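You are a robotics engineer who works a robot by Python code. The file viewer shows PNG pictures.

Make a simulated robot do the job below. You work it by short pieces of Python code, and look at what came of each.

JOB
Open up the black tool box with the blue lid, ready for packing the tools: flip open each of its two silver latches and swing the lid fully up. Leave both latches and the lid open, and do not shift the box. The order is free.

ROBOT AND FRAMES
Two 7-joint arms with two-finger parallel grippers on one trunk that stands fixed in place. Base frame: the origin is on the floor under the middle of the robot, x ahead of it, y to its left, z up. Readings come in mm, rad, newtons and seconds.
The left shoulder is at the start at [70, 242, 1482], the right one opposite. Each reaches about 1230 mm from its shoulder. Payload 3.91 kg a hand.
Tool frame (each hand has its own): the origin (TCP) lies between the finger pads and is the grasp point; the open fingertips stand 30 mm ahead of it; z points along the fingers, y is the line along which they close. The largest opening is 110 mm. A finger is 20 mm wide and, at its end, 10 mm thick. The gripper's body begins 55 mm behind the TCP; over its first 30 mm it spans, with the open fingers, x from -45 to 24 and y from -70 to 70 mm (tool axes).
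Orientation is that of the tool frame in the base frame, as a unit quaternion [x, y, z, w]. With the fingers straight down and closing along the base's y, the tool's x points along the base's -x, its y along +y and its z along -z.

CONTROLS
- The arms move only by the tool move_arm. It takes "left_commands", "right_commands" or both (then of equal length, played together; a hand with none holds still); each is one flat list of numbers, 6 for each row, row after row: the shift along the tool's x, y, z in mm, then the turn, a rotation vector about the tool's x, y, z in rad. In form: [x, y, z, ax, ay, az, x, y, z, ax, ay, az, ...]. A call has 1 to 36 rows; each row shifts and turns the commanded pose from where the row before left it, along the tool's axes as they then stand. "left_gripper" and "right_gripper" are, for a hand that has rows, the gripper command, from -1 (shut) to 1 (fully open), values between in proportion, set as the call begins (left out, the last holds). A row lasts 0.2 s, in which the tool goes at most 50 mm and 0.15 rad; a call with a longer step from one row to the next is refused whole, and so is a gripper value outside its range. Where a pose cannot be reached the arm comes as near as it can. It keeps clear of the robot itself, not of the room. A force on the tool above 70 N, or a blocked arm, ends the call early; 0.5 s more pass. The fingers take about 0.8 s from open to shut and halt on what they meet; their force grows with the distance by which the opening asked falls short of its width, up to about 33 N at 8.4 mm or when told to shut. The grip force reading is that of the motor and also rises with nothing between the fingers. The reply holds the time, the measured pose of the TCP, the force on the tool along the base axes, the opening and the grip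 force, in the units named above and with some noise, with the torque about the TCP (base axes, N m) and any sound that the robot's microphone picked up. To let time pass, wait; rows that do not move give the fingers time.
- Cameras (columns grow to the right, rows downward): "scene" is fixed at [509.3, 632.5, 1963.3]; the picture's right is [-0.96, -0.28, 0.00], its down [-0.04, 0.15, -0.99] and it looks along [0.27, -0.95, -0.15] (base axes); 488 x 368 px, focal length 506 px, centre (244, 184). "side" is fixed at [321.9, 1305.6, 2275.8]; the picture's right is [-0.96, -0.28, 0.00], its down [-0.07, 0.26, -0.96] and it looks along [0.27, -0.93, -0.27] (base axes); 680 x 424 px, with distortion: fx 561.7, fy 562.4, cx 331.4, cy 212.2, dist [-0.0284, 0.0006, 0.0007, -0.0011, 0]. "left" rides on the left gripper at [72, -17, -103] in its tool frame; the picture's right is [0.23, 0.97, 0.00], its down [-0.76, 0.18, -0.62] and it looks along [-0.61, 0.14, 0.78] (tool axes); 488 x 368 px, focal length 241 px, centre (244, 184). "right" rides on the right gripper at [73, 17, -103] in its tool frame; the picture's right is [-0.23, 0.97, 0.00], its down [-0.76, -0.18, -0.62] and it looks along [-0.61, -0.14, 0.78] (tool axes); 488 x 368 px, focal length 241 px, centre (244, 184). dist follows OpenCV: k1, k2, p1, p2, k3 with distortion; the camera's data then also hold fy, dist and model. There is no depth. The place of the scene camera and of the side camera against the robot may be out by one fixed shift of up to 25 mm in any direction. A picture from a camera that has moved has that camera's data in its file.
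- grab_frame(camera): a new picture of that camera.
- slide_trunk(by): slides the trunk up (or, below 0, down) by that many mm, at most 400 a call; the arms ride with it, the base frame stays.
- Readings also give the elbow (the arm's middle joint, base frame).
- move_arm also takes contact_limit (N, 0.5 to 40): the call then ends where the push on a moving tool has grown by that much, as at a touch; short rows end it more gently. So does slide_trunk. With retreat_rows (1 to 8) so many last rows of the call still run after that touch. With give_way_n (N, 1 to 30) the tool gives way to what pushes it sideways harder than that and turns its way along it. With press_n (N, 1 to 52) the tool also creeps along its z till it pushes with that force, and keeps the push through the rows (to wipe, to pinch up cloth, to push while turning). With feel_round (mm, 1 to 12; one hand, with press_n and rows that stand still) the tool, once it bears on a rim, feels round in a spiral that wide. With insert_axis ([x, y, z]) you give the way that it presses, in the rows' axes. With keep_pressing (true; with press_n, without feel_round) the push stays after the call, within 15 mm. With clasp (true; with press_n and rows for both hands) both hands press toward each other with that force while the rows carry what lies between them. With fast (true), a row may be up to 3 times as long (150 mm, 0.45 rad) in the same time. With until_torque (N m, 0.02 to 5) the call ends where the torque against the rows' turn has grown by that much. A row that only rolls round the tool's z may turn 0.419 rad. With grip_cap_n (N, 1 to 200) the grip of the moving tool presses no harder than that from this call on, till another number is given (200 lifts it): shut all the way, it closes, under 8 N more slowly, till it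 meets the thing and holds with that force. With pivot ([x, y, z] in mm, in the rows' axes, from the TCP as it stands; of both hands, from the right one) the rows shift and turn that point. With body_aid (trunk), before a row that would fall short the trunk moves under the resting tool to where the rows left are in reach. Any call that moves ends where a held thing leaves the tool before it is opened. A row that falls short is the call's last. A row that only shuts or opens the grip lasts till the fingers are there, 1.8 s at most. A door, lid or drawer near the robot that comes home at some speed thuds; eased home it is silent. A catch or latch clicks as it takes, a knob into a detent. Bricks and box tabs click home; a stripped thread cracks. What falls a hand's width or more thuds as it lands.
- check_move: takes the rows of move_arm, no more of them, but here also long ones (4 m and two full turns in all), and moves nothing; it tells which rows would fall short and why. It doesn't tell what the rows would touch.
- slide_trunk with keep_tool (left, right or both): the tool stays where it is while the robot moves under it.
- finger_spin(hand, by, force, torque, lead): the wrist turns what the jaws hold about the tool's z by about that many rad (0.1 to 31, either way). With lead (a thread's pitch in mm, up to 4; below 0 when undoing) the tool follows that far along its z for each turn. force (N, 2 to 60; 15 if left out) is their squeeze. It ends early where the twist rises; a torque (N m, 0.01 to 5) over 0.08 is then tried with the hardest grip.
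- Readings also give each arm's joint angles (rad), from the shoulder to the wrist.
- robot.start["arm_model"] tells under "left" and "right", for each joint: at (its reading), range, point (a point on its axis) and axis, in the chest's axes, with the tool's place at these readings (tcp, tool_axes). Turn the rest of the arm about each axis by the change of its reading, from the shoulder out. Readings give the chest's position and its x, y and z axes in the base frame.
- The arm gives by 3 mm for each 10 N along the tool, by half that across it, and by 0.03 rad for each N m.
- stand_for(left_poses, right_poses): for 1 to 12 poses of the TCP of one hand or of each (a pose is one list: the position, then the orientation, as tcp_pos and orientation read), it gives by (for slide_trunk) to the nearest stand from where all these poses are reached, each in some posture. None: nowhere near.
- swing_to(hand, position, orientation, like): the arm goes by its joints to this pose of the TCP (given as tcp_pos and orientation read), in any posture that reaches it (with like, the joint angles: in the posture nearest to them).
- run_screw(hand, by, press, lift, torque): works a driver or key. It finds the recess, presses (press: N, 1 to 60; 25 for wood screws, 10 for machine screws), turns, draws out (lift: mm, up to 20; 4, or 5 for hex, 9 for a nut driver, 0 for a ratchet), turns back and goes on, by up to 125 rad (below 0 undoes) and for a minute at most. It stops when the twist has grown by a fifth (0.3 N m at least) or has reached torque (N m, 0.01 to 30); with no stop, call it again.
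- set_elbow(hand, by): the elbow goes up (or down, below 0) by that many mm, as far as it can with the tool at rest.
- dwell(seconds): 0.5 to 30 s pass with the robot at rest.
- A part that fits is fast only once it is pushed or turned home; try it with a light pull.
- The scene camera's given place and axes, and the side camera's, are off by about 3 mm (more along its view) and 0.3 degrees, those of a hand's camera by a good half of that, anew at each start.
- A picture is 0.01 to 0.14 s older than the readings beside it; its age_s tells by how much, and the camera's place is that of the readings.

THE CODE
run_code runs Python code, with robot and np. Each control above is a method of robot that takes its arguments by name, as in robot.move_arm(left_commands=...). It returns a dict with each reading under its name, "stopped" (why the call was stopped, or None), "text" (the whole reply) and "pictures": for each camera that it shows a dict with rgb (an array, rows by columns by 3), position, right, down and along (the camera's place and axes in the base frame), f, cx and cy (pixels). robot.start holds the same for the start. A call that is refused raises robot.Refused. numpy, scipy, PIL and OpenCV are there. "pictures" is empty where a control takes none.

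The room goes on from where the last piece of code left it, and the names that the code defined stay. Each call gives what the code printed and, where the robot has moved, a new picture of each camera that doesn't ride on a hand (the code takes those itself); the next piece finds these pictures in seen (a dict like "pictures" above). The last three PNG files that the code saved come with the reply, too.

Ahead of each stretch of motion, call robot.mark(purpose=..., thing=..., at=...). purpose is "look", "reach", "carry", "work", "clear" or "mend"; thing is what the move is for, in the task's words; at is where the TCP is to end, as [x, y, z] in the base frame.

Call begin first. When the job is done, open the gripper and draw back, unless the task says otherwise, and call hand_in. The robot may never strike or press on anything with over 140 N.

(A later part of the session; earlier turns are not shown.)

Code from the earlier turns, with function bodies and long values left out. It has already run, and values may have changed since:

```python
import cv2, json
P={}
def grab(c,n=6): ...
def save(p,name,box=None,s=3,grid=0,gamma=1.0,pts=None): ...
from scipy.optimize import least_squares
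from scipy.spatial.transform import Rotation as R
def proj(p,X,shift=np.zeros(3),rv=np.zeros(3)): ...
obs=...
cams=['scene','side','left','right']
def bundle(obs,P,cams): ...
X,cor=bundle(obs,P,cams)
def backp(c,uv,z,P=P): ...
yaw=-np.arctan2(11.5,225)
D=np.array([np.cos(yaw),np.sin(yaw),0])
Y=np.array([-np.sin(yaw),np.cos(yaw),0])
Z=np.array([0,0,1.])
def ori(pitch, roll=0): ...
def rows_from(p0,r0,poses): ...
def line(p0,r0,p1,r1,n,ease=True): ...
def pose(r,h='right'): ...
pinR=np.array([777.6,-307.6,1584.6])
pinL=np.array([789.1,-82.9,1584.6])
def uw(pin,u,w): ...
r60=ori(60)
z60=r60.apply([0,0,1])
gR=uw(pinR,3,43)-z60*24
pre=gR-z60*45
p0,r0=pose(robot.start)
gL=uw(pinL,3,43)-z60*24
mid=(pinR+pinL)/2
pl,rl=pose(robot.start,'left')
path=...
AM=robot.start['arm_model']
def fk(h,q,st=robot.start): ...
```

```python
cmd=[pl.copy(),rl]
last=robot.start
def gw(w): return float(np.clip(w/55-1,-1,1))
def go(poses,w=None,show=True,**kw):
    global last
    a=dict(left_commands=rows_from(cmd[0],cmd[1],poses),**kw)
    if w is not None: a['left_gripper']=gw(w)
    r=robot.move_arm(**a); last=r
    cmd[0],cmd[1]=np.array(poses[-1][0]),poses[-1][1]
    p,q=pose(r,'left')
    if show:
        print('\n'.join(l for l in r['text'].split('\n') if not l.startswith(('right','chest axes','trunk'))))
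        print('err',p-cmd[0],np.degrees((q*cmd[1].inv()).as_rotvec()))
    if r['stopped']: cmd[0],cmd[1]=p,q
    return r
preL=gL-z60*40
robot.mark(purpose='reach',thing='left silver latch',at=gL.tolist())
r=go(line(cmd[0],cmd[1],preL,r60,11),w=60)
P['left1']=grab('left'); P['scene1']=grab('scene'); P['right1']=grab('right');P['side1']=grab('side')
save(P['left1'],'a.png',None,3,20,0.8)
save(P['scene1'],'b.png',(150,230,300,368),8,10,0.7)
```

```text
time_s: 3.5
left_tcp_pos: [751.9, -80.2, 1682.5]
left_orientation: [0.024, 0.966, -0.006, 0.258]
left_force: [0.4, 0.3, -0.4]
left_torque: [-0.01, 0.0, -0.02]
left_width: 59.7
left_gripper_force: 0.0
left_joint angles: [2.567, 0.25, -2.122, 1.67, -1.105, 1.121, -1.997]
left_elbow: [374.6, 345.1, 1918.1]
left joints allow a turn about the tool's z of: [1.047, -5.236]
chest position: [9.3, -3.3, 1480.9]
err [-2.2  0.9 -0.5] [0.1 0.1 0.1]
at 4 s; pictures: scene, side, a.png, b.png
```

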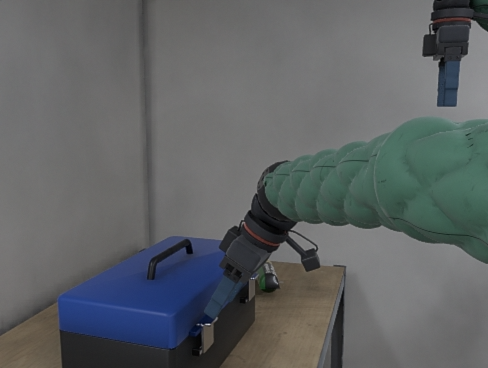

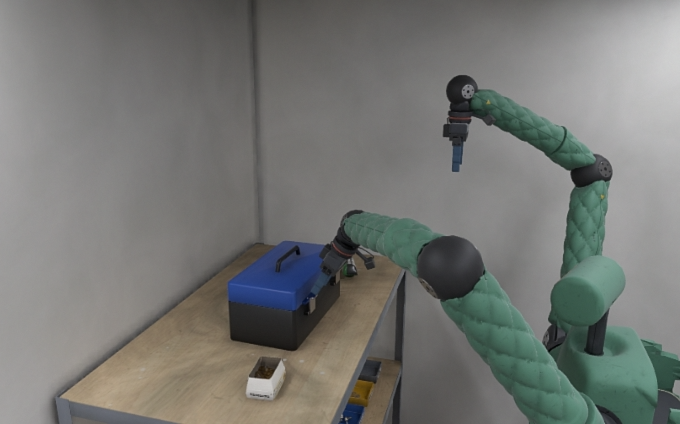

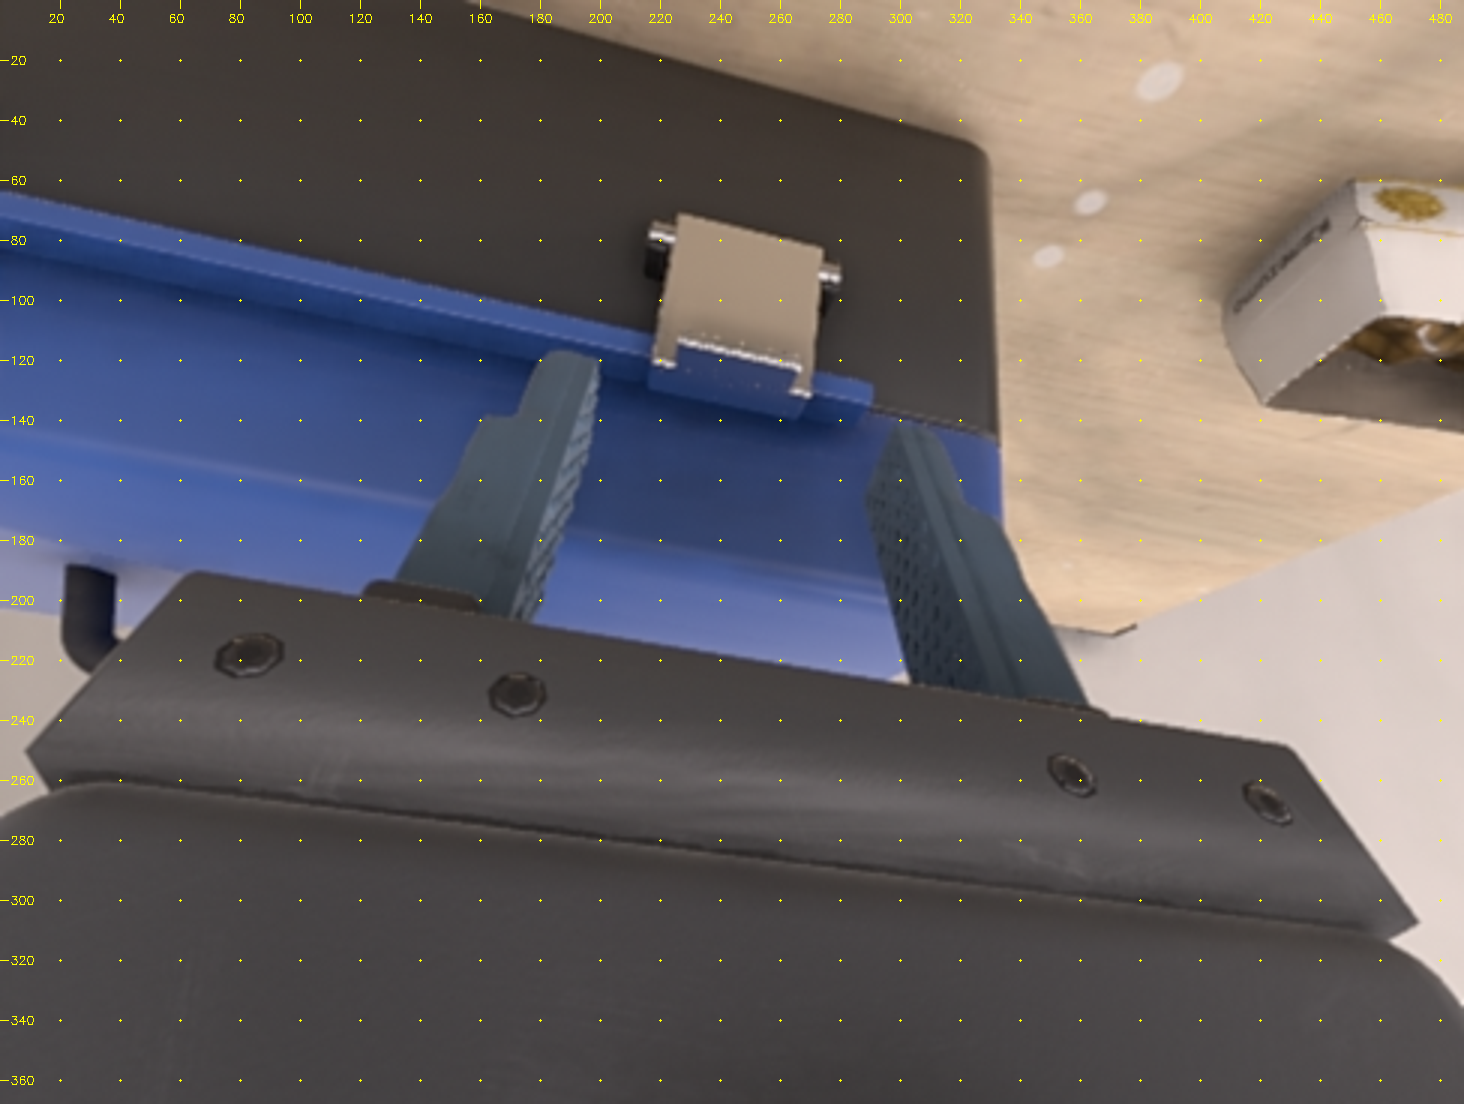

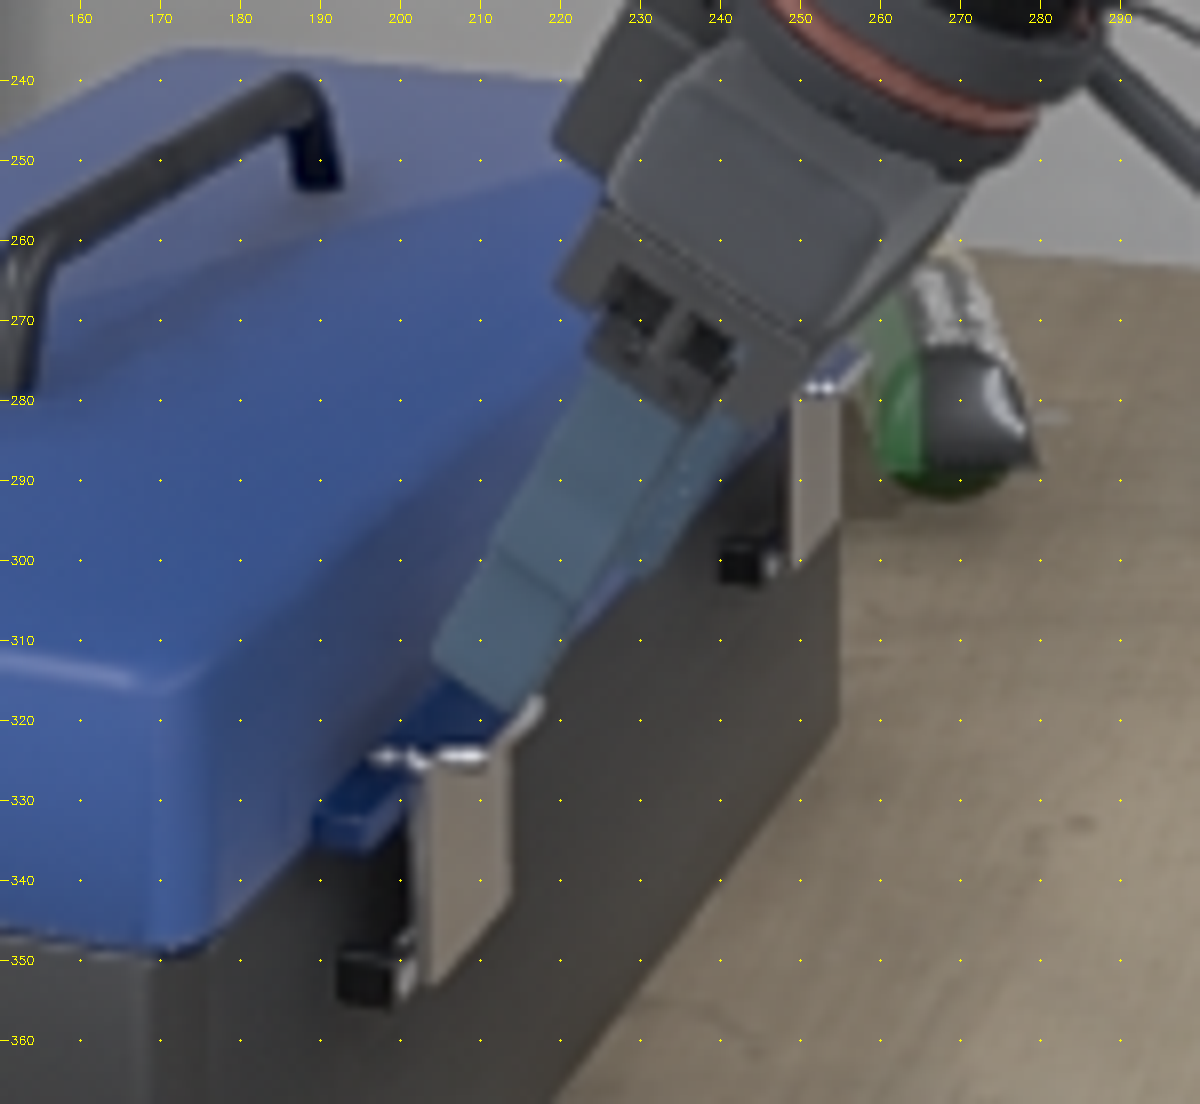

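```python
names=['L_tab-','L_tab+','L_bot-','L_bot+','L_hook+','L_pin+','lip+top','lidFL_seam']
pp=proj(P['left1'],[X[n] for n in names]); print(dict(zip(names,pp.round(1).tolist())))
def rd(n=6):
    rs=[robot.grab_frame(camera='left') for i in range(n)]
    return rs
rs=rd(3); print(rs[0].keys())
tp,tr=pose(last,'left')
tips=[tp+tr.apply([a,b,30]) for a in(10,-10) for b in (-30,30,-40,40)]
save(P['left1'],'a.png',(170,55,345,185),8,10,0.8,pts=np.vstack([pp,proj(P['left1'],tips)]))
save(P['scene1'],'b.png',(180,280,250,368),12,10,0.7,pts=proj(P['scene'],tips,*cor('scene')))
save(P['right1'],'c.png',(240,150,380,225),10,10,0.8,pts=proj(P['right1'],[X[n] for n in X]))
```

```text
{'L_tab-': [225.2, 109.3], 'L_tab+': [265.3, 118.2], 'L_bot-': [224.4, 67.0], 'L_bot+': [273.1, 79.1], 'L_hook+': [264.0, 135.7], 'L_pin+': [276.1, 87.0], 'lip+top': [289.7, 129.5], 'lidFL_seam': [336.5, 143.6]}
dict_keys(['stopped', 'text', 'taken', 'pictures'])
at 4 s; pictures: a.png, b.png, c.png
```

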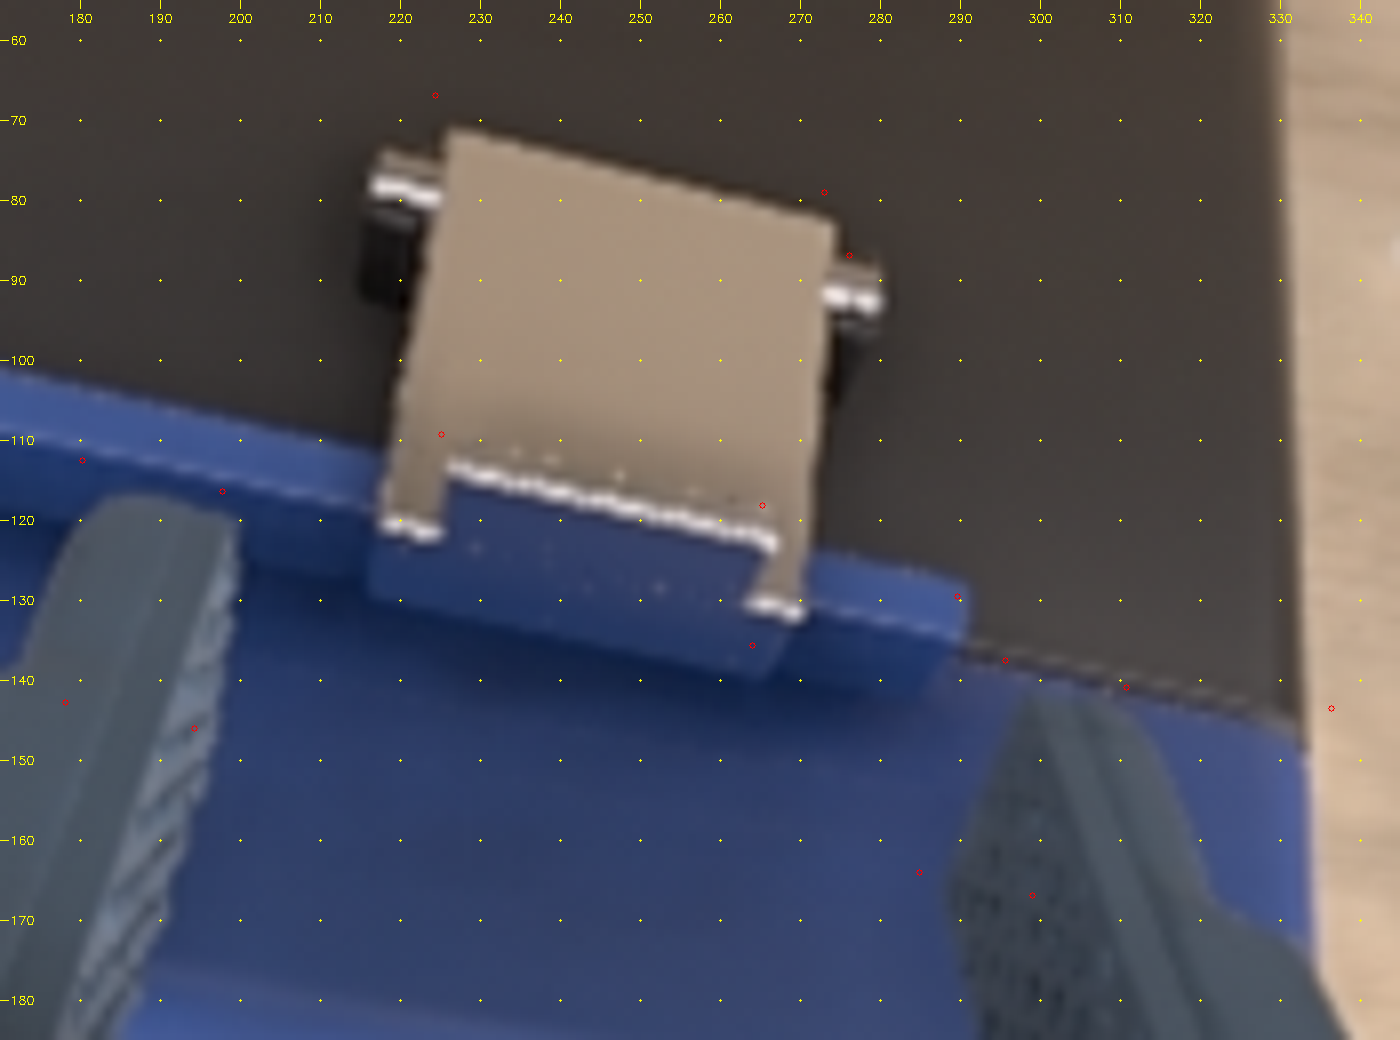

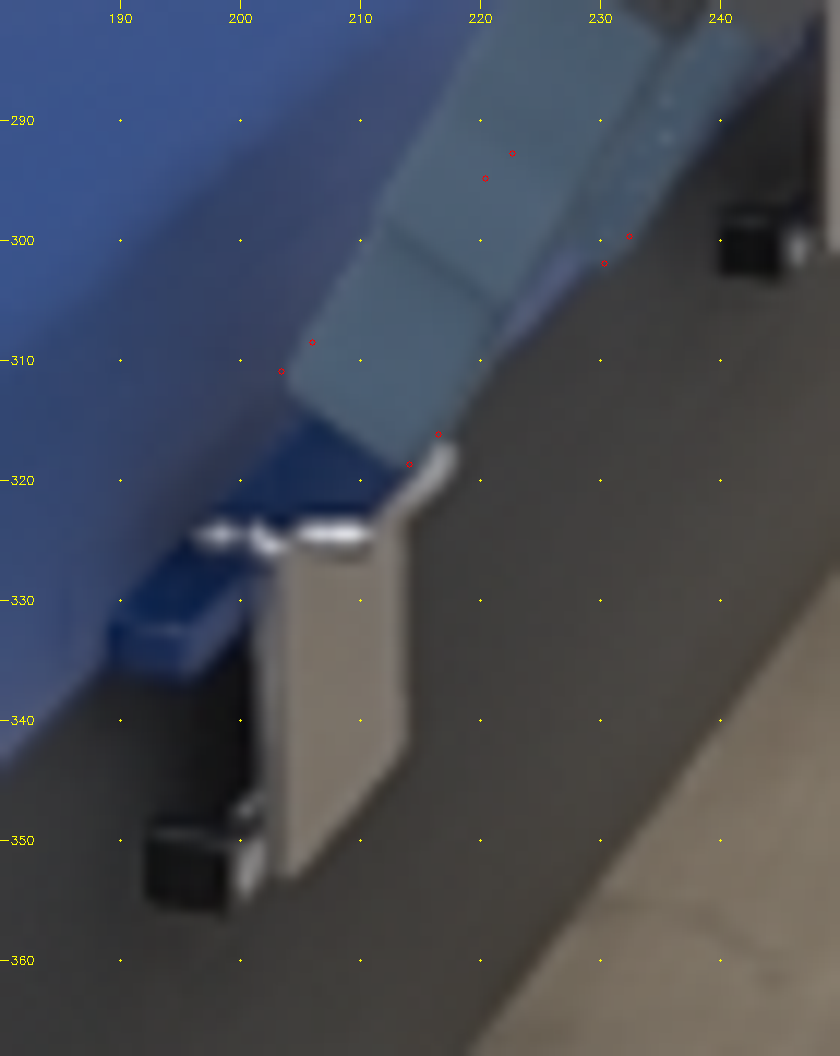

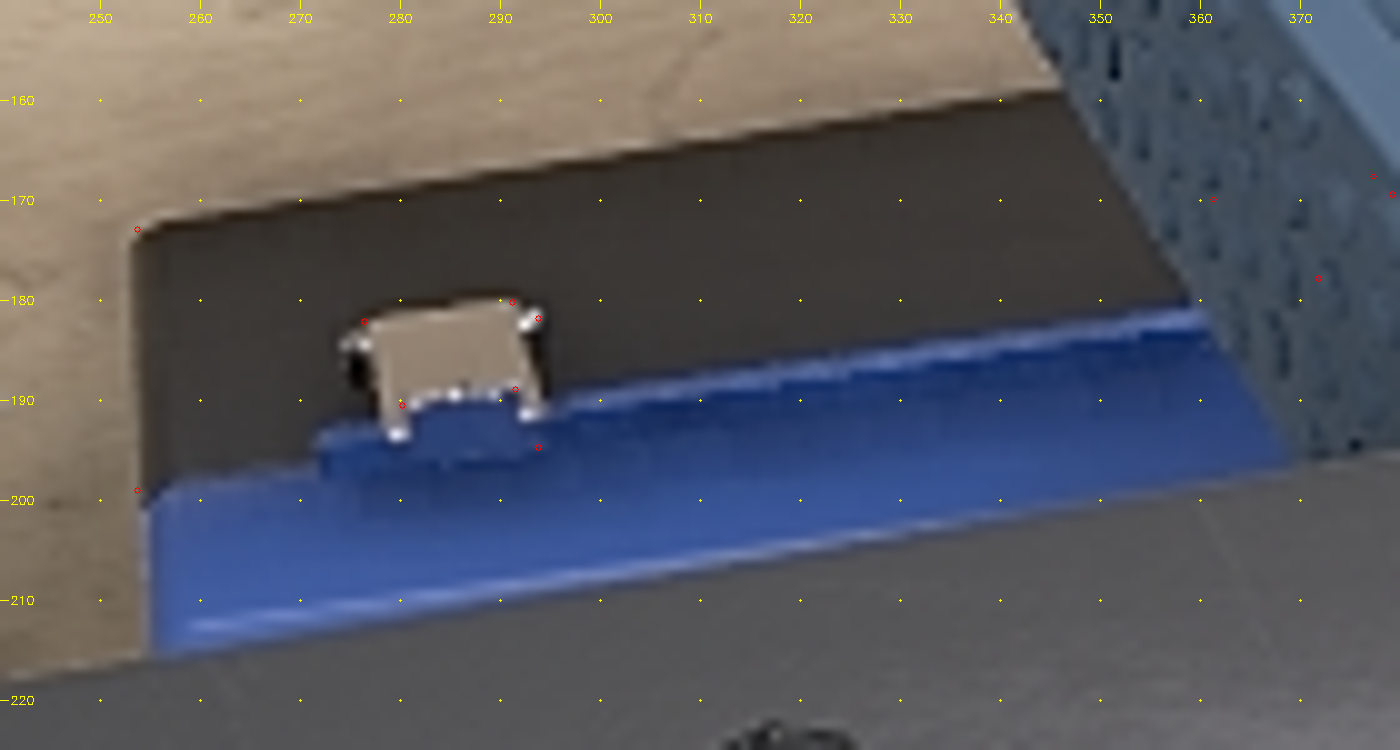

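```python
for n,uv in {'L_tab-':(225.8,113),'L_tab+':(267,123),'L_bot-':(226,70.7),'L_bot+':(274.6,82.6),'L_hook+':(265.5,140),'L_pin+':(279.5,92),'lip+top':(290.3,134.7)}.items(): obs[n]['left1']=uv
X,cor=bundle(obs,P,cams)
cmd[0]=pose(last,'left')[0]
gL=gL+np.array([0,-0.3,0.3])
robot.mark(purpose='reach',thing='left silver latch',at=gL.tolist())
r=go(line(cmd[0],cmd[1],gL,r60,4),contact_limit=4)
if not r['stopped']:
    r=go([(cmd[0],cmd[1])],w=0,grip_cap_n=14)
def look(box1=(150,60,350,200),box2=(170,280,260,368)):
    global PL,PS
    PL=grab('left',3); PS=grab('scene',4)
    save(PL,'a.png',box1,6,10,0.8); save(PS,'b.png',box2,10,10,0.7)
look()
```

```text
shift [4.3 3.2 8.8] cost 15.54203766881001
scene [0.7 0.7 0.9] [0.1, 0.1, -0.07]
side [-0.5 -0.6 -0.5] [-0.02, 0.06, 0.16]
left [-0.5 -0.9 -0.9] [-0.0, 0.09, -0.02]
right [0.8 0.4 0.1] [0.04, -0.14, -0.04]
R_tab- [ 761.1 -319.7 1632.4] {'left': [0.4, -0.1], 'right': [-0.4, 0.1], 'scene': [0.1, -0.3]}
R_tab+ [ 762.6 -291.3 1632.3] {'left': [-0.5, 0.0], 'right': [0.5, -0.0], 'scene': [-0.0, 0.3], 'side': [-0.1, 0.1]}
R_bot- [ 770.3 -325.6 1585.1] {'left': [0.4, -0.1], 'right': [-0.3, 0.4], 'scene': [0.1, -0.1]}
R_bot+ [ 771.8 -285.6 1586.5] {'left': [0.2, -0.0], 'right': [-0.1, 0.5], 'scene': [0.2, 0.1], 'side': [0.0, -0.0]}
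R_hook+ [ 784.  -287.2 1632. ] {'left': [-0.0, 0.2], 'scene': [0.5, 0.1], 'side': [-0.5, -0.0]}
R_pin+ [ 776.5 -279.8 1589.8] {'left': [-0.2, -0.0], 'right': [0.1, -0.3], 'scene': [-0.1, -0.1], 'side': [-0.1, 0.1]}
L_tab- [ 772.6  -96.4 1632.1] {'left': [-0.1, -0.7], 'scene': [-0.2, 0.2], 'side': [0.0, 0.1], 'left1': [-0.0, 0.1]}
L_tab+ [ 773.6  -67.4 1633.1] {'left': [0.1, -0.3], 'scene': [-0.1, -0.1], 'side': [-0.2, 0.1], 'left1': [-0.0, 0.0]}
L_bot- [ 781.2 -102.3 1585.7] {'left': [0.2, -0.1], 'scene': [-0.1, 0.2], 'side': [0.3, -0.4], 'left1': [-0.1, 0.0]}
L_bot+ [ 783.1  -62.6 1585.7] {'left': [0.1, -0.1], 'scene': [0.1, 0.0], 'side': [-0.1, 0.1], 'left1': [-0.0, 0.1]}
L_hook+ [ 796.1  -63.3 1632.1] {'left': [0.1, -0.1], 'scene': [0.2, -0.1], 'side': [-0.6, 0.2], 'left1': [-0.0, 0.0]}
L_pin+ [ 787.6  -57.  1589.7] {'left': [0.6, 0.1], 'scene': [-0.2, -0.3], 'side': [0.2, -0.1], 'left1': [-0.1, -0.2]}
lip+top [ 790.9  -45.  1626.4] {'left': [-0.3, 0.9], 'scene': [-0.2, -0.1], 'side': [0.5, -0.2], 'left1': [0.2, -0.3]}
handle- [ 895.1 -279.7 1677.4] {'left': [-0.0, -0.1], 'scene': [-0.2, 0.1], 'side': [0.3, -0.2]}
lidFL_seam [ 806.9    3.1 1619.3] {'left': [-0.0, 1.2], 'scene': [0.4, 0.1], 'side': [0.0, 0.2]}
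boxFL_bot [ 806.4    3.4 1499.3] {'left': [-0.0, 0.3], 'side': [0.3, 0.1]}
boxFR_bot [ 785.7 -388.5 1502. ] {'left': [-1.4, -0.1], 'right': [1.6, -0.0], 'scene': [-0.0, 0.4], 'side': [-0.3, 0.1]}
lidFR_seam [ 787.6 -393.7 1617.3] {'right': [-0.0, -0.6], 'scene': [-0.1, -0.0], 'side': [-0.2, -0.5]}
lidBL_top [1008.7   -8.2 1676.7] {'left': [-0.1, 0.0], 'scene': [-0.2, -0.0], 'side': [0.3, 0.1]}
lidBL_seam [1011.7  -12.1 1617.8] {'scene': [0.0, 0.1], 'side': [-0.0, -0.1]}
handle+ [ 908.8 -134.3 1671.4] {'scene': [0.1, -0.2], 'side': [-0.1, 0.3]}
time_s: 5.9
left_tcp_pos: [773.8, -80.7, 1651.3]
left_orientation: [0.025, 0.966, -0.006, 0.257]
left_force: [-0.6, 0.8, 0.2]
left_torque: [0.0, 0.01, -0.02]
left_width: 59.4
left_gripper_force: 0.1
left_joint angles: [2.52, 0.237, -2.138, 1.662, -1.145, 1.089, -1.984]
left_elbow: [395.6, 337.6, 1903.8]
left joints allow a turn about the tool's z of: [1.047, -5.236]
chest position: [9.0, -3.7, 1480.9]
stopped in row 4 (left hand): the force on the tool changed by as much as was asked; the commanded pose now lies on the row's line, as far along as the tool got
err [-0.3  1.7  2.6] [ 0.1  0.2 -0. ]
at 6 s; pictures: scene, side, a.png, b.png
```

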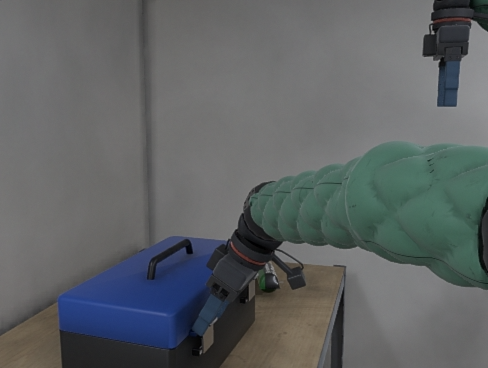

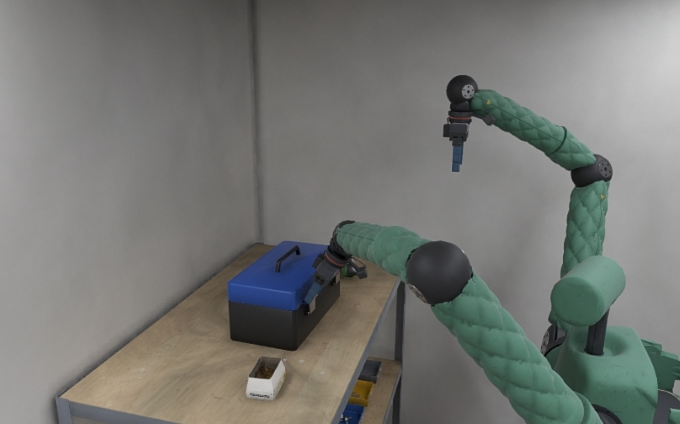

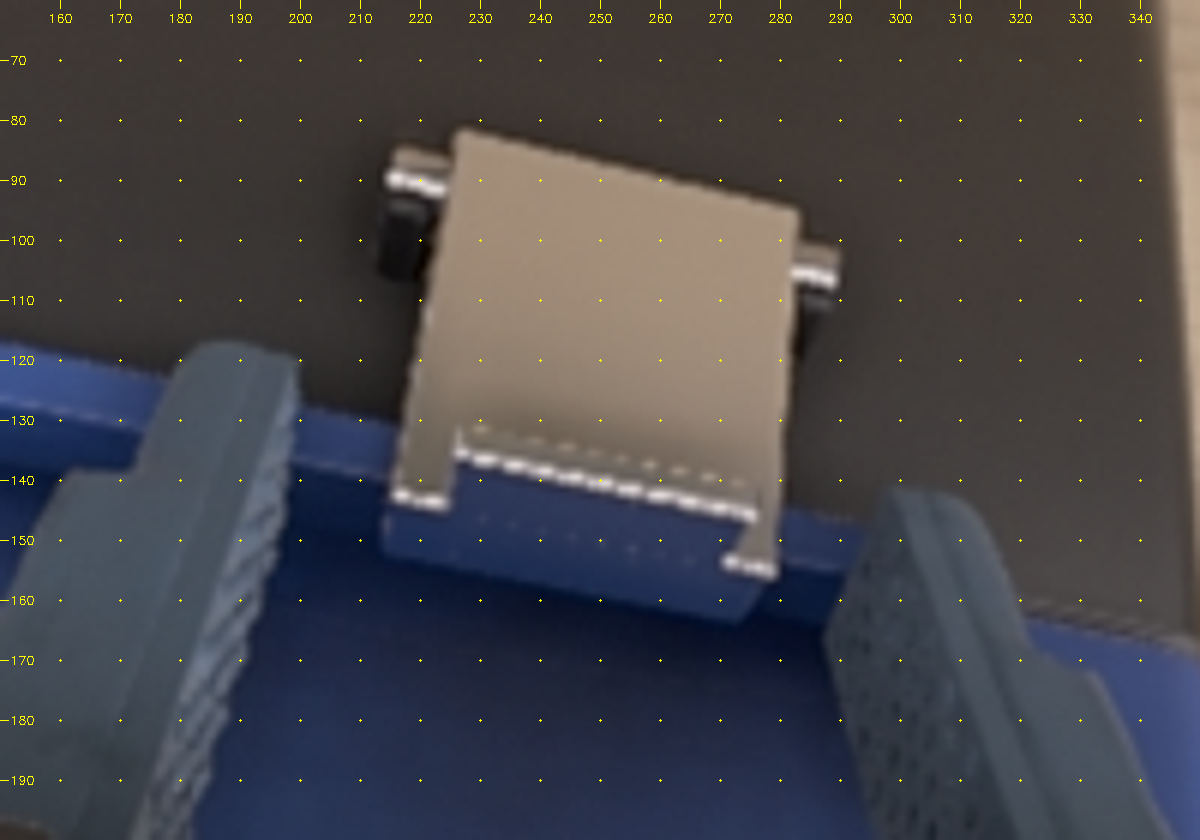

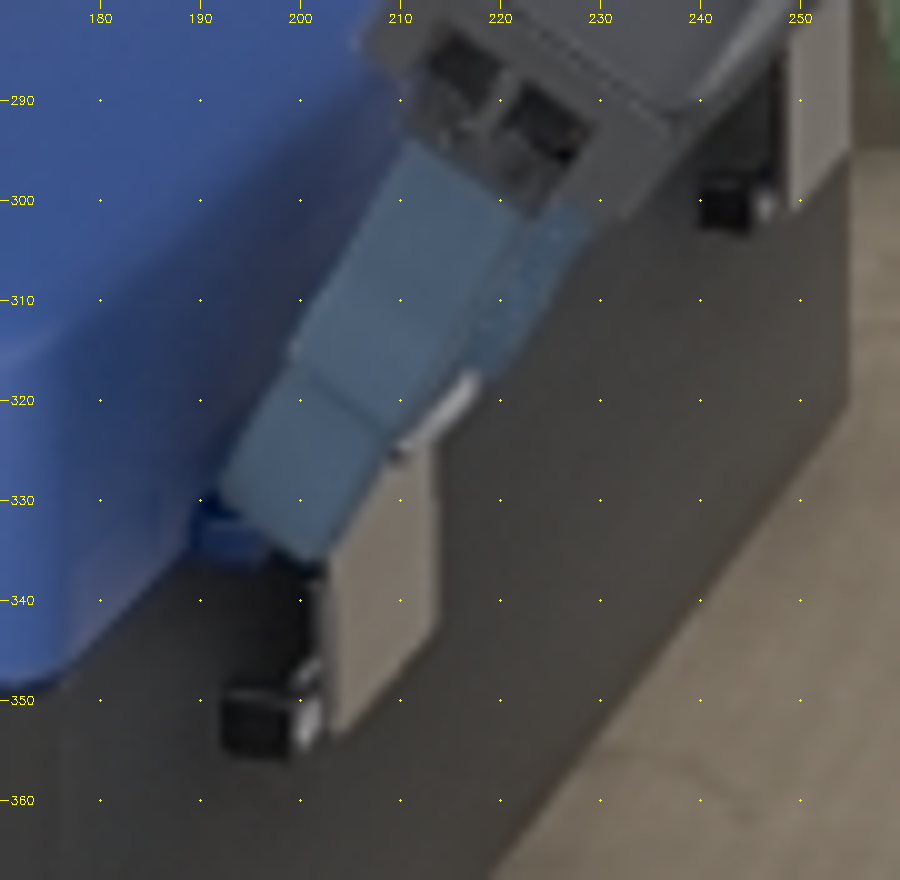

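```python
pinL=np.array([786.5,-82.3,1589.2]); pinR=np.array([775.2,-305.8,1589.2])
robot.mark(purpose='reach',thing='left silver latch',at=(cmd[0]-z60*0.7).tolist())
r=go([(cmd[0]-z60*0.7-Y*0.5,r60)],w=0,grip_cap_n=14)
g0=cmd[0].copy()
def arc(g0,a,u=2.0,w=41.5):
    a=np.radians(a); u1=u*np.cos(a)+w*np.sin(a); w1=w*np.cos(a)-u*np.sin(a)
    return g0-D*(u1-u)+Z*(w1-w)
if 34<r['left_width']<44:
    robot.mark(purpose='work',thing='left silver latch',at=arc(g0,90).tolist())
    r=go([(arc(g0,a),r60) for a in np.linspace(6,48,8)],contact_limit=10)
look(box1=(150,40,350,200))
```

```text
time_s: 7.2
left_tcp_pos: [772.9, -82.3, 1653.1]
left_orientation: [0.023, 0.965, -0.007, 0.26]
left_force: [0.1, -0.3, 0.0]
left_torque: [0.28, 0.03, -0.05]
left_width: 40.2
left_gripper_force: 13.7
left_joint angles: [2.524, 0.237, -2.136, 1.667, -1.152, 1.084, -1.974]
left_elbow: [392.8, 338.9, 1905.8]
left joints allow a turn about the tool's z of: [1.047, -5.236]
chest position: [9.2, -3.1, 1481.0]
err [-0.5 -1.1  1.2] [-0.1 -0.2  0.2]
time_s: 8.4
left_tcp_pos: [766.8, -83.0, 1651.6]
left_orientation: [0.022, 0.965, -0.006, 0.261]
left_force: [-3.5, 0.7, -0.1]
left_torque: [0.22, 0.05, 0.02]
left_width: 39.8
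left_gripper_force: 13.0
left_joint angles: [2.529, 0.239, -2.136, 1.679, -1.157, 1.086, -1.96]
left_elbow: [392.5, 343.0, 1909.2]
left joints allow a turn about the tool's z of: [1.047, -5.236]
chest position: [8.9, -4.0, 1482.7]
stopped in row 3 (left hand): the force on the tool changed by as much as was asked; the commanded pose now lies on the row's line, as far along as the tool got
err [23.5 -3.4 14.9] [-0.  -0.3  0.3]
at 8 s; pictures: scene, side, a.png, b.png
```

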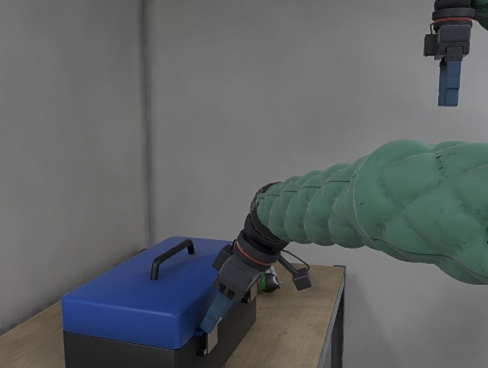

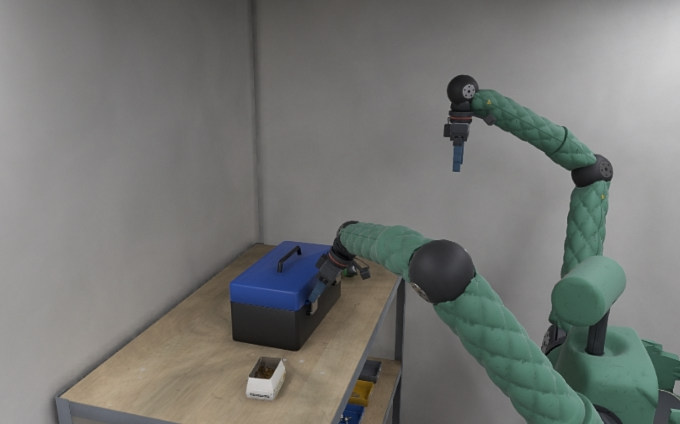

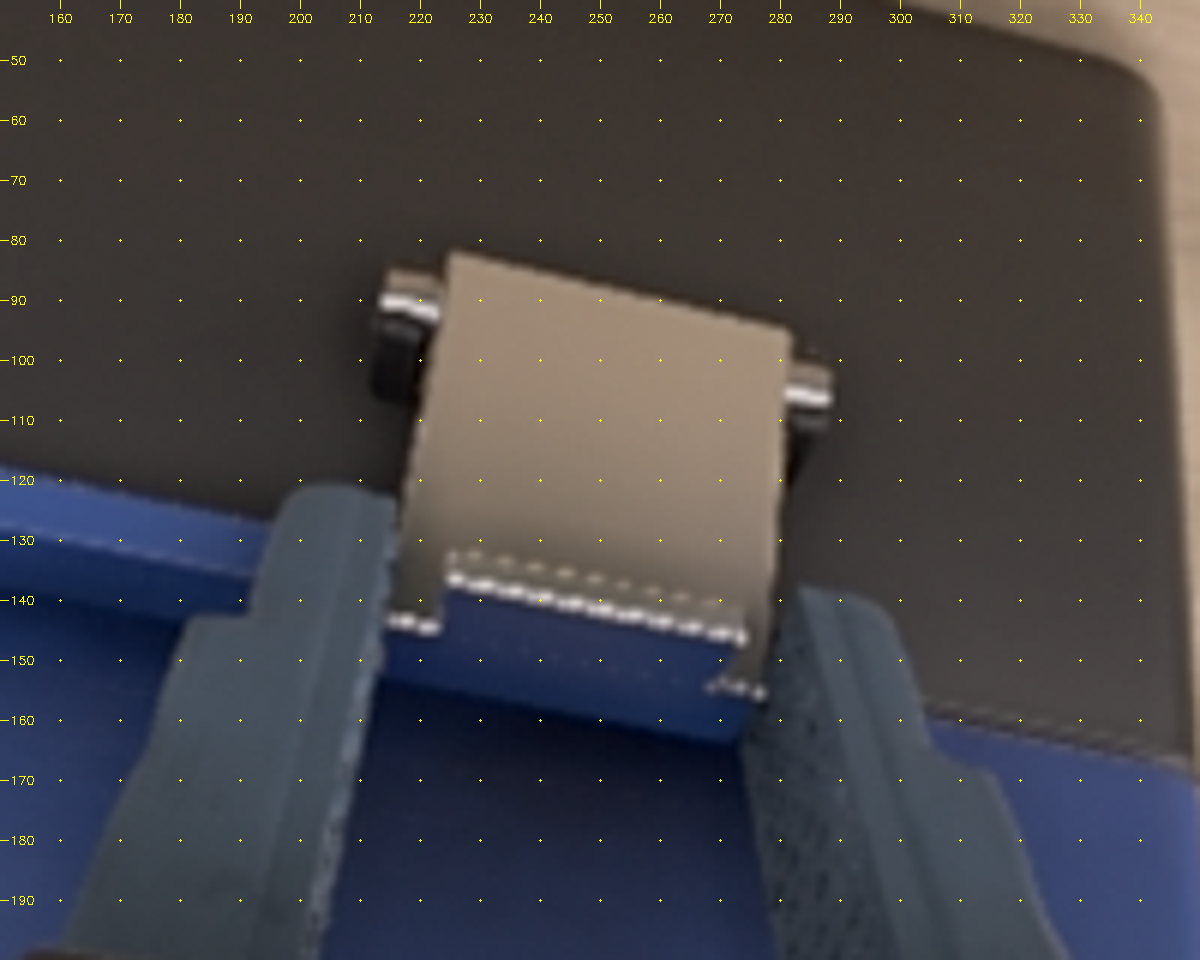

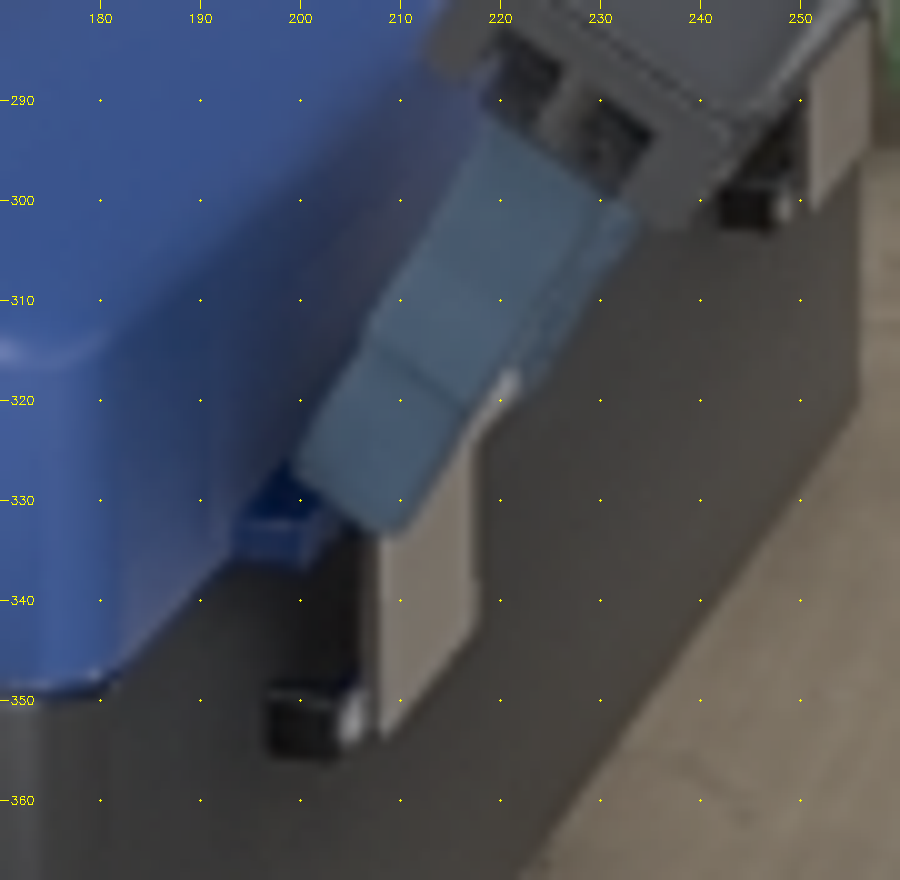

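```python
def shiftpx(A,B,box):
    a=cv2.cvtColor(A['rgb'].astype(np.float32),cv2.COLOR_RGB2GRAY); b=cv2.cvtColor(B['rgb'].astype(np.float32),cv2.COLOR_RGB2GRAY)
    m=8;s=6
    t=cv2.resize(a[box[1]:box[3],box[0]:box[2]],None,fx=s,fy=s,interpolation=cv2.INTER_CUBIC)
    i=cv2.resize(b[box[1]-m:min(box[3]+m,b.shape[0]),box[0]-m:box[2]+m],None,fx=s,fy=s,interpolation=cv2.INTER_CUBIC)
    c=cv2.matchTemplate(i,t,cv2.TM_CCOEFF_NORMED); _,mx,_,loc=cv2.minMaxLoc(c)
    return round(loc[0]/s-m,2),round(loc[1]/s-m,2),round(mx,2)
def boxshift():
    S=grab('scene',4); T=grab('side',4)
    print('scene handle+',shiftpx(P['scene'],S,(143,255,162,284)),'handle-',shiftpx(P['scene'],S,(178,238,197,257)),'lidBL',shiftpx(P['scene'],S,(54,318,75,340)),'brkL',shiftpx(P['scene'],S,(188,345,200,359)),'brkR',shiftpx(P['scene'],S,(237,295,246,306)))
    print('side botFL',shiftpx(P['side'],T,(284,338,306,356)),'botBL',shiftpx(P['side'],T,(224,328,244,346)),'botFR',shiftpx(P['side'],T,(330,288,345,306)))
boxshift()
pr,rr=pose(last,'right'); print(pr,rr.as_quat().round(3).tolist())
def oriR(t):
    a=np.radians(t); z=Y*np.sin(a)-Z*np.cos(a); y=-D; x=np.cross(y,z)
    return R.from_matrix(np.array([x,y,z]).T)
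lidc=np.array([899.5,-201,1676.5])
for t in (10,20,30):
  for dy in (-60,-100,-140):
    q=oriR(t); tip=lidc+Y*dy; p=tip-q.apply([0,0,30])
    print(t,dy,q.apply([1,0,0]),robot.check_move(right_commands=rows_from(pr,rr,line(pr,rr,p+Z*60,q,14)+[(p,q)]))['text'])
```

```text
scene handle+ (3.0, 0.33, 0.98) handle- (1.83, 0.17, 0.99) lidBL (3.5, 0.83, 0.99) brkL (4.33, 0.17, 0.94) brkR (2.17, 0.17, 0.78)
side botFL (2.5, 0.17, 1.0) botBL (2.17, 0.5, 1.0) botFR (0.83, 0.0, 1.0)
[ 423.6 -341.5 1999. ] [0.001, 1.0, 0.004, 0.003]
10 -60 [-0.1 -1.  -0.2] right hand would fall short: row 7, 8, 9, 10, 11, 12, 13, 14, 15 (row 7: joint 6, 7 at its end (1 is at the shoulder); short by 24.0 mm and 0.07 rad; another posture of the arm reaches the last pose; with body_aid the robot looks for a place from which the rows are in reach)
10 -100 [-0.1 -1.  -0.2] right hand would fall short: row 7, 8, 9, 10, 11, 12, 13, 14, 15 (row 7: joint 6, 7 at its end (1 is at the shoulder); short by 36.0 mm and 0.105 rad; another posture of the arm reaches the last pose; with body_aid the robot looks for a place from which the rows are in reach)
10 -140 [-0.1 -1.  -0.2] right hand would fall short: row 7, 8, 9, 10, 11, 12, 13, 14, 15 (row 7: joint 6, 7 at its end (1 is at the shoulder); short by 48.0 mm and 0.14 rad; another posture of the arm reaches the last pose; with body_aid the robot looks for a place from which the rows are in reach)
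20 -60 [-0.  -0.9 -0.3] right hand would fall short: row 8, 9, 10, 11, 12, 13, 14, 15 (row 8: joint 6, 7 at its end (1 is at the shoulder); short by 47.0 mm and 0.14 rad; another posture of the arm reaches the last pose; with body_aid the robot looks for a place from which the rows are in reach)
20 -100 [-0.  -0.9 -0.3] right hand would fall short: row 7, 8, 9, 10, 11, 12, 13, 14, 15 (row 7: joint 6, 7 at its end (1 is at the shoulder); short by 12.0 mm and 0.035 rad; another posture of the arm reaches the last pose; with body_aid the robot looks for a place from which the rows are in reach)
20 -140 [-0.  -0.9 -0.3] right hand would fall short: row 7, 8, 9, 10, 11, 12, 13, 14, 15 (row 7: joint 6, 7 at its end (1 is at the shoulder); short by 24.0 mm and 0.07 rad; another posture of the arm reaches the last pose; with body_aid the robot looks for a place from which the rows are in reach)
30 -60 [-0.  -0.9 -0.5] right hand would fall short: row 8, 9, 10, 11, 12, 13, 14, 15 (row 8: joint 6, 7 at its end (1 is at the shoulder); short by 24.0 mm and 0.07 rad; another posture of the arm reaches the last pose; with body_aid the robot looks for a place from which the rows are in reach)
30 -100 [-0.  -0.9 -0.5] right hand would fall short: row 8, 9, 10, 11, 12, 13, 14, 15 (row 8: joint 6, 7 at its end (1 is at the shoulder); short by 35.0 mm and 0.105 rad; another posture of the arm reaches the last pose; with body_aid the robot looks for a place from which the rows are in reach)
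30 -140 [-0.  -0.9 -0.5] right hand would fall short: row 8, 9, 10, 11, 12, 13, 14, 15 (row 8: joint 6, 7 at its end (1 is at the shoulder); short by 47.0 mm and 0.157 rad; another posture of the arm reaches the last pose; with body_aid the robot looks for a place from which the rows are in reach)
at 8 s; pictures: scene, side
```

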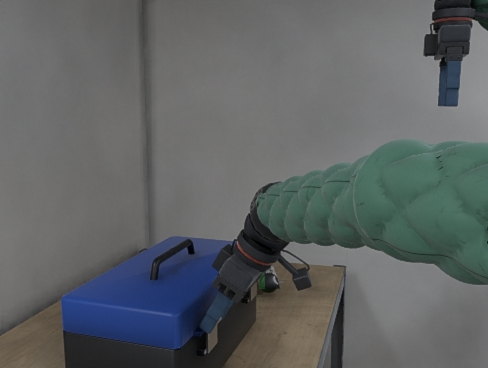

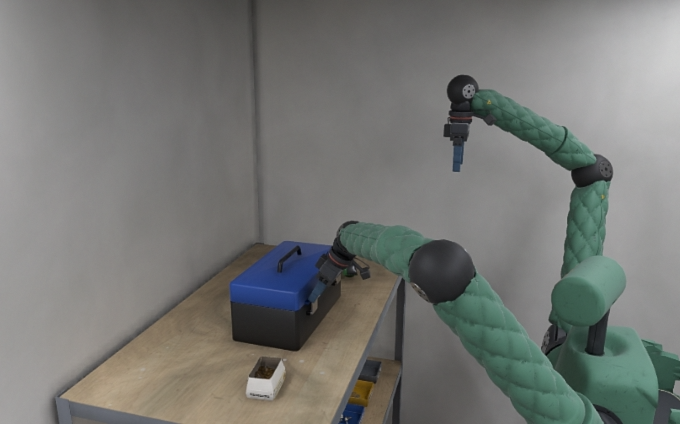

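```python
def oriR(t,yawd=90):
    # closing axis level; yawd: turn about tool z from the start; t: lean about the closing axis
    return ori(90,yawd)*R.from_rotvec([0,np.radians(t),0])
for yawd,t in ((90,0),(90,10),(90,20),(90,30),(0,-20),(0,-30),(45,-20),(45,-30),(135,20),(135,30),(120,25)):
  for dy in (-70,-130):
    q=oriR(t,yawd); tip=lidc+Y*dy; p=tip-q.apply([0,0,30])
    print(yawd,t,dy,q.apply([0,0,1]).round(2).tolist(),robot.check_move(right_commands=rows_from(pr,rr,line(pr,rr,p+Z*40,q,16)+[(p,q)]))['text'][:220])
```

```text
90 0 -70 [0.0, -0.0, -1.0] right hand would fall short: row 15, 16 (row 15: joint 2, 6 at its end (1 is at the shoulder); short by 26.0 mm and 0.07 rad; another posture of the arm reaches the last pose; with body_aid the robot looks for a place fr
90 0 -130 [0.0, -0.0, -1.0] every row is in reach
90 10 -70 [0.01, 0.17, -0.98] right hand would fall short: row 16 (row 16: joint 2 at its end (1 is at the shoulder); short by 11.0 mm and 0.035 rad; another posture of the arm reaches the last pose; with body_aid the robot looks for a place from whi
90 10 -130 [0.01, 0.17, -0.98] every row is in reach
90 20 -70 [0.02, 0.34, -0.94] every row is in reach
90 20 -130 [0.02, 0.34, -0.94] every row is in reach
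90 30 -70 [0.03, 0.5, -0.87] every row is in reach
90 30 -130 [0.03, 0.5, -0.87] every row is in reach
0 -20 -70 [0.34, -0.02, -0.94] every row is in reach
0 -20 -130 [0.34, -0.02, -0.94] every row is in reach
0 -30 -70 [0.5, -0.03, -0.87] every row is in reach
0 -30 -130 [0.5, -0.03, -0.87] every row is in reach
45 -20 -70 [0.23, -0.25, -0.94] right hand would fall short: row 16 (row 16: joint 2, 6 at its end (1 is at the shoulder); short by 20.0 mm and 0.035 rad; another posture of the arm reaches the last pose; with body_aid the robot looks for a place from 
45 -20 -130 [0.23, -0.25, -0.94] every row is in reach
45 -30 -70 [0.34, -0.37, -0.87] right hand would fall short: row 16 (row 16: joint 2 at its end (1 is at the shoulder); short by 8.0 mm and 0.017 rad; another posture of the arm reaches the last pose; with body_aid the robot looks for a place from whic
45 -30 -130 [0.34, -0.37, -0.87] every row is in reach
135 20 -70 [0.25, 0.23, -0.94] every row is in reach
135 20 -130 [0.25, 0.23, -0.94] every row is in reach
135 30 -70 [0.37, 0.34, -0.87] every row is in reach
135 30 -130 [0.37, 0.34, -0.87] every row is in reach
120 25 -70 [0.23, 0.35, -0.91] every row is in reach
120 25 -130 [0.23, 0.35, -0.91] every row is in reach
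at 8 s; pictures: scene, side
```

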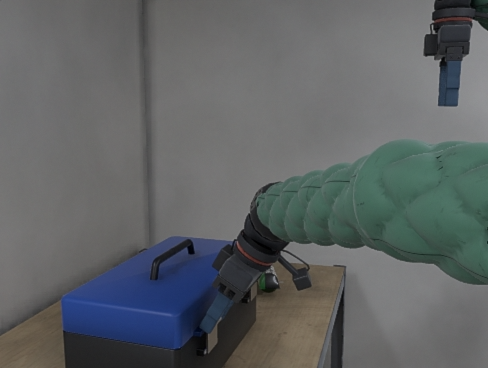

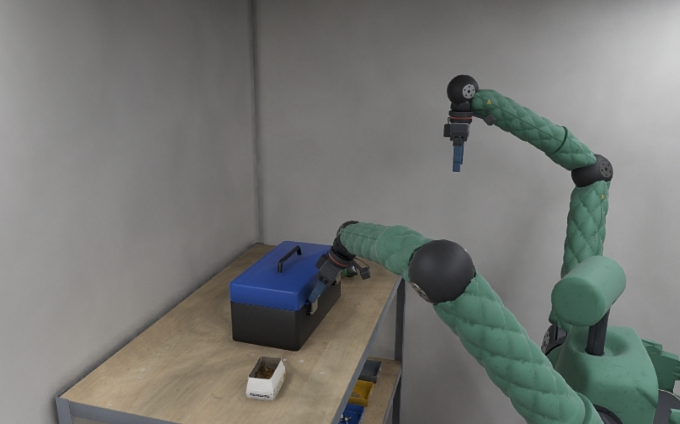

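```python
robot.mark(purpose='mend',thing='tool box',at=(cmd[0]+D*7).tolist())
r=go([(cmd[0]+D*3.5,r60),(cmd[0]+D*7,r60)])
boxshift()
qR=oriR(15,90); tipR=lidc+Y*-110+Z*2.6; pR=tipR-qR.apply([0,0,30])
pr,rr=pose(last,'right')
def bez(ps,t):
    ps=[np.array(p,float) for p in ps]
    while len(ps)>1: ps=[a*(1-t)+b*t for a,b in zip(ps,ps[1:])]
    return ps[0]
def curve(ps,r0,r1,n,rend=1.0,rstart=0.0):
    ts=np.linspace(0,1,200); pts=np.array([bez(ps,t) for t in ts]); s=np.r_[0,np.cumsum(np.linalg.norm(np.diff(pts,axis=0),axis=1))]; s/=s[-1]
    rv=(r0.inv()*r1).as_rotvec(); o=[]
    for i in range(1,n+1):
        t=i/n; e=0.4*t+0.6*(3*t*t-2*t**3)
        k=np.clip((t-rstart)/(rend-rstart),0,1); k=0.7*k+0.3*(3*k*k-2*k**3)
        o.append((bez(ps,np.interp(e,s,ts)),r0*R.from_rotvec(rv*k)))
    return o
path=curve([pr,pR+np.array([-60,-25,120]),pR+Z*10],rr,qR,17,0.9)
rowsR=rows_from(pr,rr,path)
c=robot.check_move(right_commands=rowsR)['text']; print(c, np.linalg.norm(np.reshape(rowsR,(-1,2,3)),axis=2).max(0).round(3).tolist())
if 'every row' in c:
    robot.mark(purpose='reach',thing='blue lid of the tool box, to steady the box',at=pR.tolist())
    last=robot.move_arm(right_commands=rowsR); print(last['text']); print(pR+Z*10)
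```

```text
time_s: 9.0
left_tcp_pos: [774.8, -81.8, 1653.9]
left_orientation: [0.027, 0.966, -0.007, 0.256]
left_force: [-2.5, 1.6, 0.7]
left_torque: [0.07, 0.09, -0.14]
left_width: 39.8
left_gripper_force: 13.1
left_joint angles: [2.513, 0.241, -2.128, 1.658, -1.148, 1.094, -1.99]
left_elbow: [399.8, 341.0, 1902.7]
left joints allow a turn about the tool's z of: [1.047, -5.236]
chest position: [9.0, -4.1, 1481.8]
err [1.  1.6 2.3] [ 0.   0.3 -0.3]
scene handle+ (0.0, -0.33, 0.99) handle- (0.0, -0.17, 1.0) lidBL (0.0, -1.0, 0.99) brkL (0.17, -0.33, 0.91) brkR (0.0, -0.17, 0.93)
side botFL (-0.17, -0.33, 1.0) botBL (0.0, -0.33, 1.0) botFR (0.0, -0.17, 1.0)
every row is in reach [42.358, 0.123]
time_s: 13.6
left_tcp_pos: [774.9, -83.2, 1652.7]
left_orientation: [0.027, 0.966, -0.007, 0.257]
left_force: [0.1, -1.5, -0.4]
left_torque: [0.16, -0.04, 0.08]
left_width: 39.8
left_gripper_force: 12.5
left_joint angles: [2.524, 0.243, -2.128, 1.67, -1.15, 1.093, -1.977]
left_elbow: [392.5, 341.9, 1901.2]
right_tcp_pos: [891.7, -318.0, 1716.0]
right_orientation: [0.716, 0.686, 0.094, -0.091]
right_force: [0.3, 0.1, -0.1]
right_torque: [-0.01, -0.02, 0.01]
right_width: 110.3
right_gripper_force: 0.0
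right_joint angles: [-0.777, 2.543, 0.967, 1.138, -0.731, 1.634, -1.1]
right_elbow: [409.4, -520.3, 1797.8]
right joints allow a turn about the tool's z of: [4.014, -1.92]
trunk travel left (down, up): [-927.0, 13.0]
chest position: [15.0, -3.7, 1480.6]
chest axes: [[0.9999, 0.0001, -0.0101], [0.0, 1.0, 0.0027], [0.0101, -0.0027, 0.9999]]
[ 893.5 -318.6 1718.1]
at 14 s; pictures: scene, side
```

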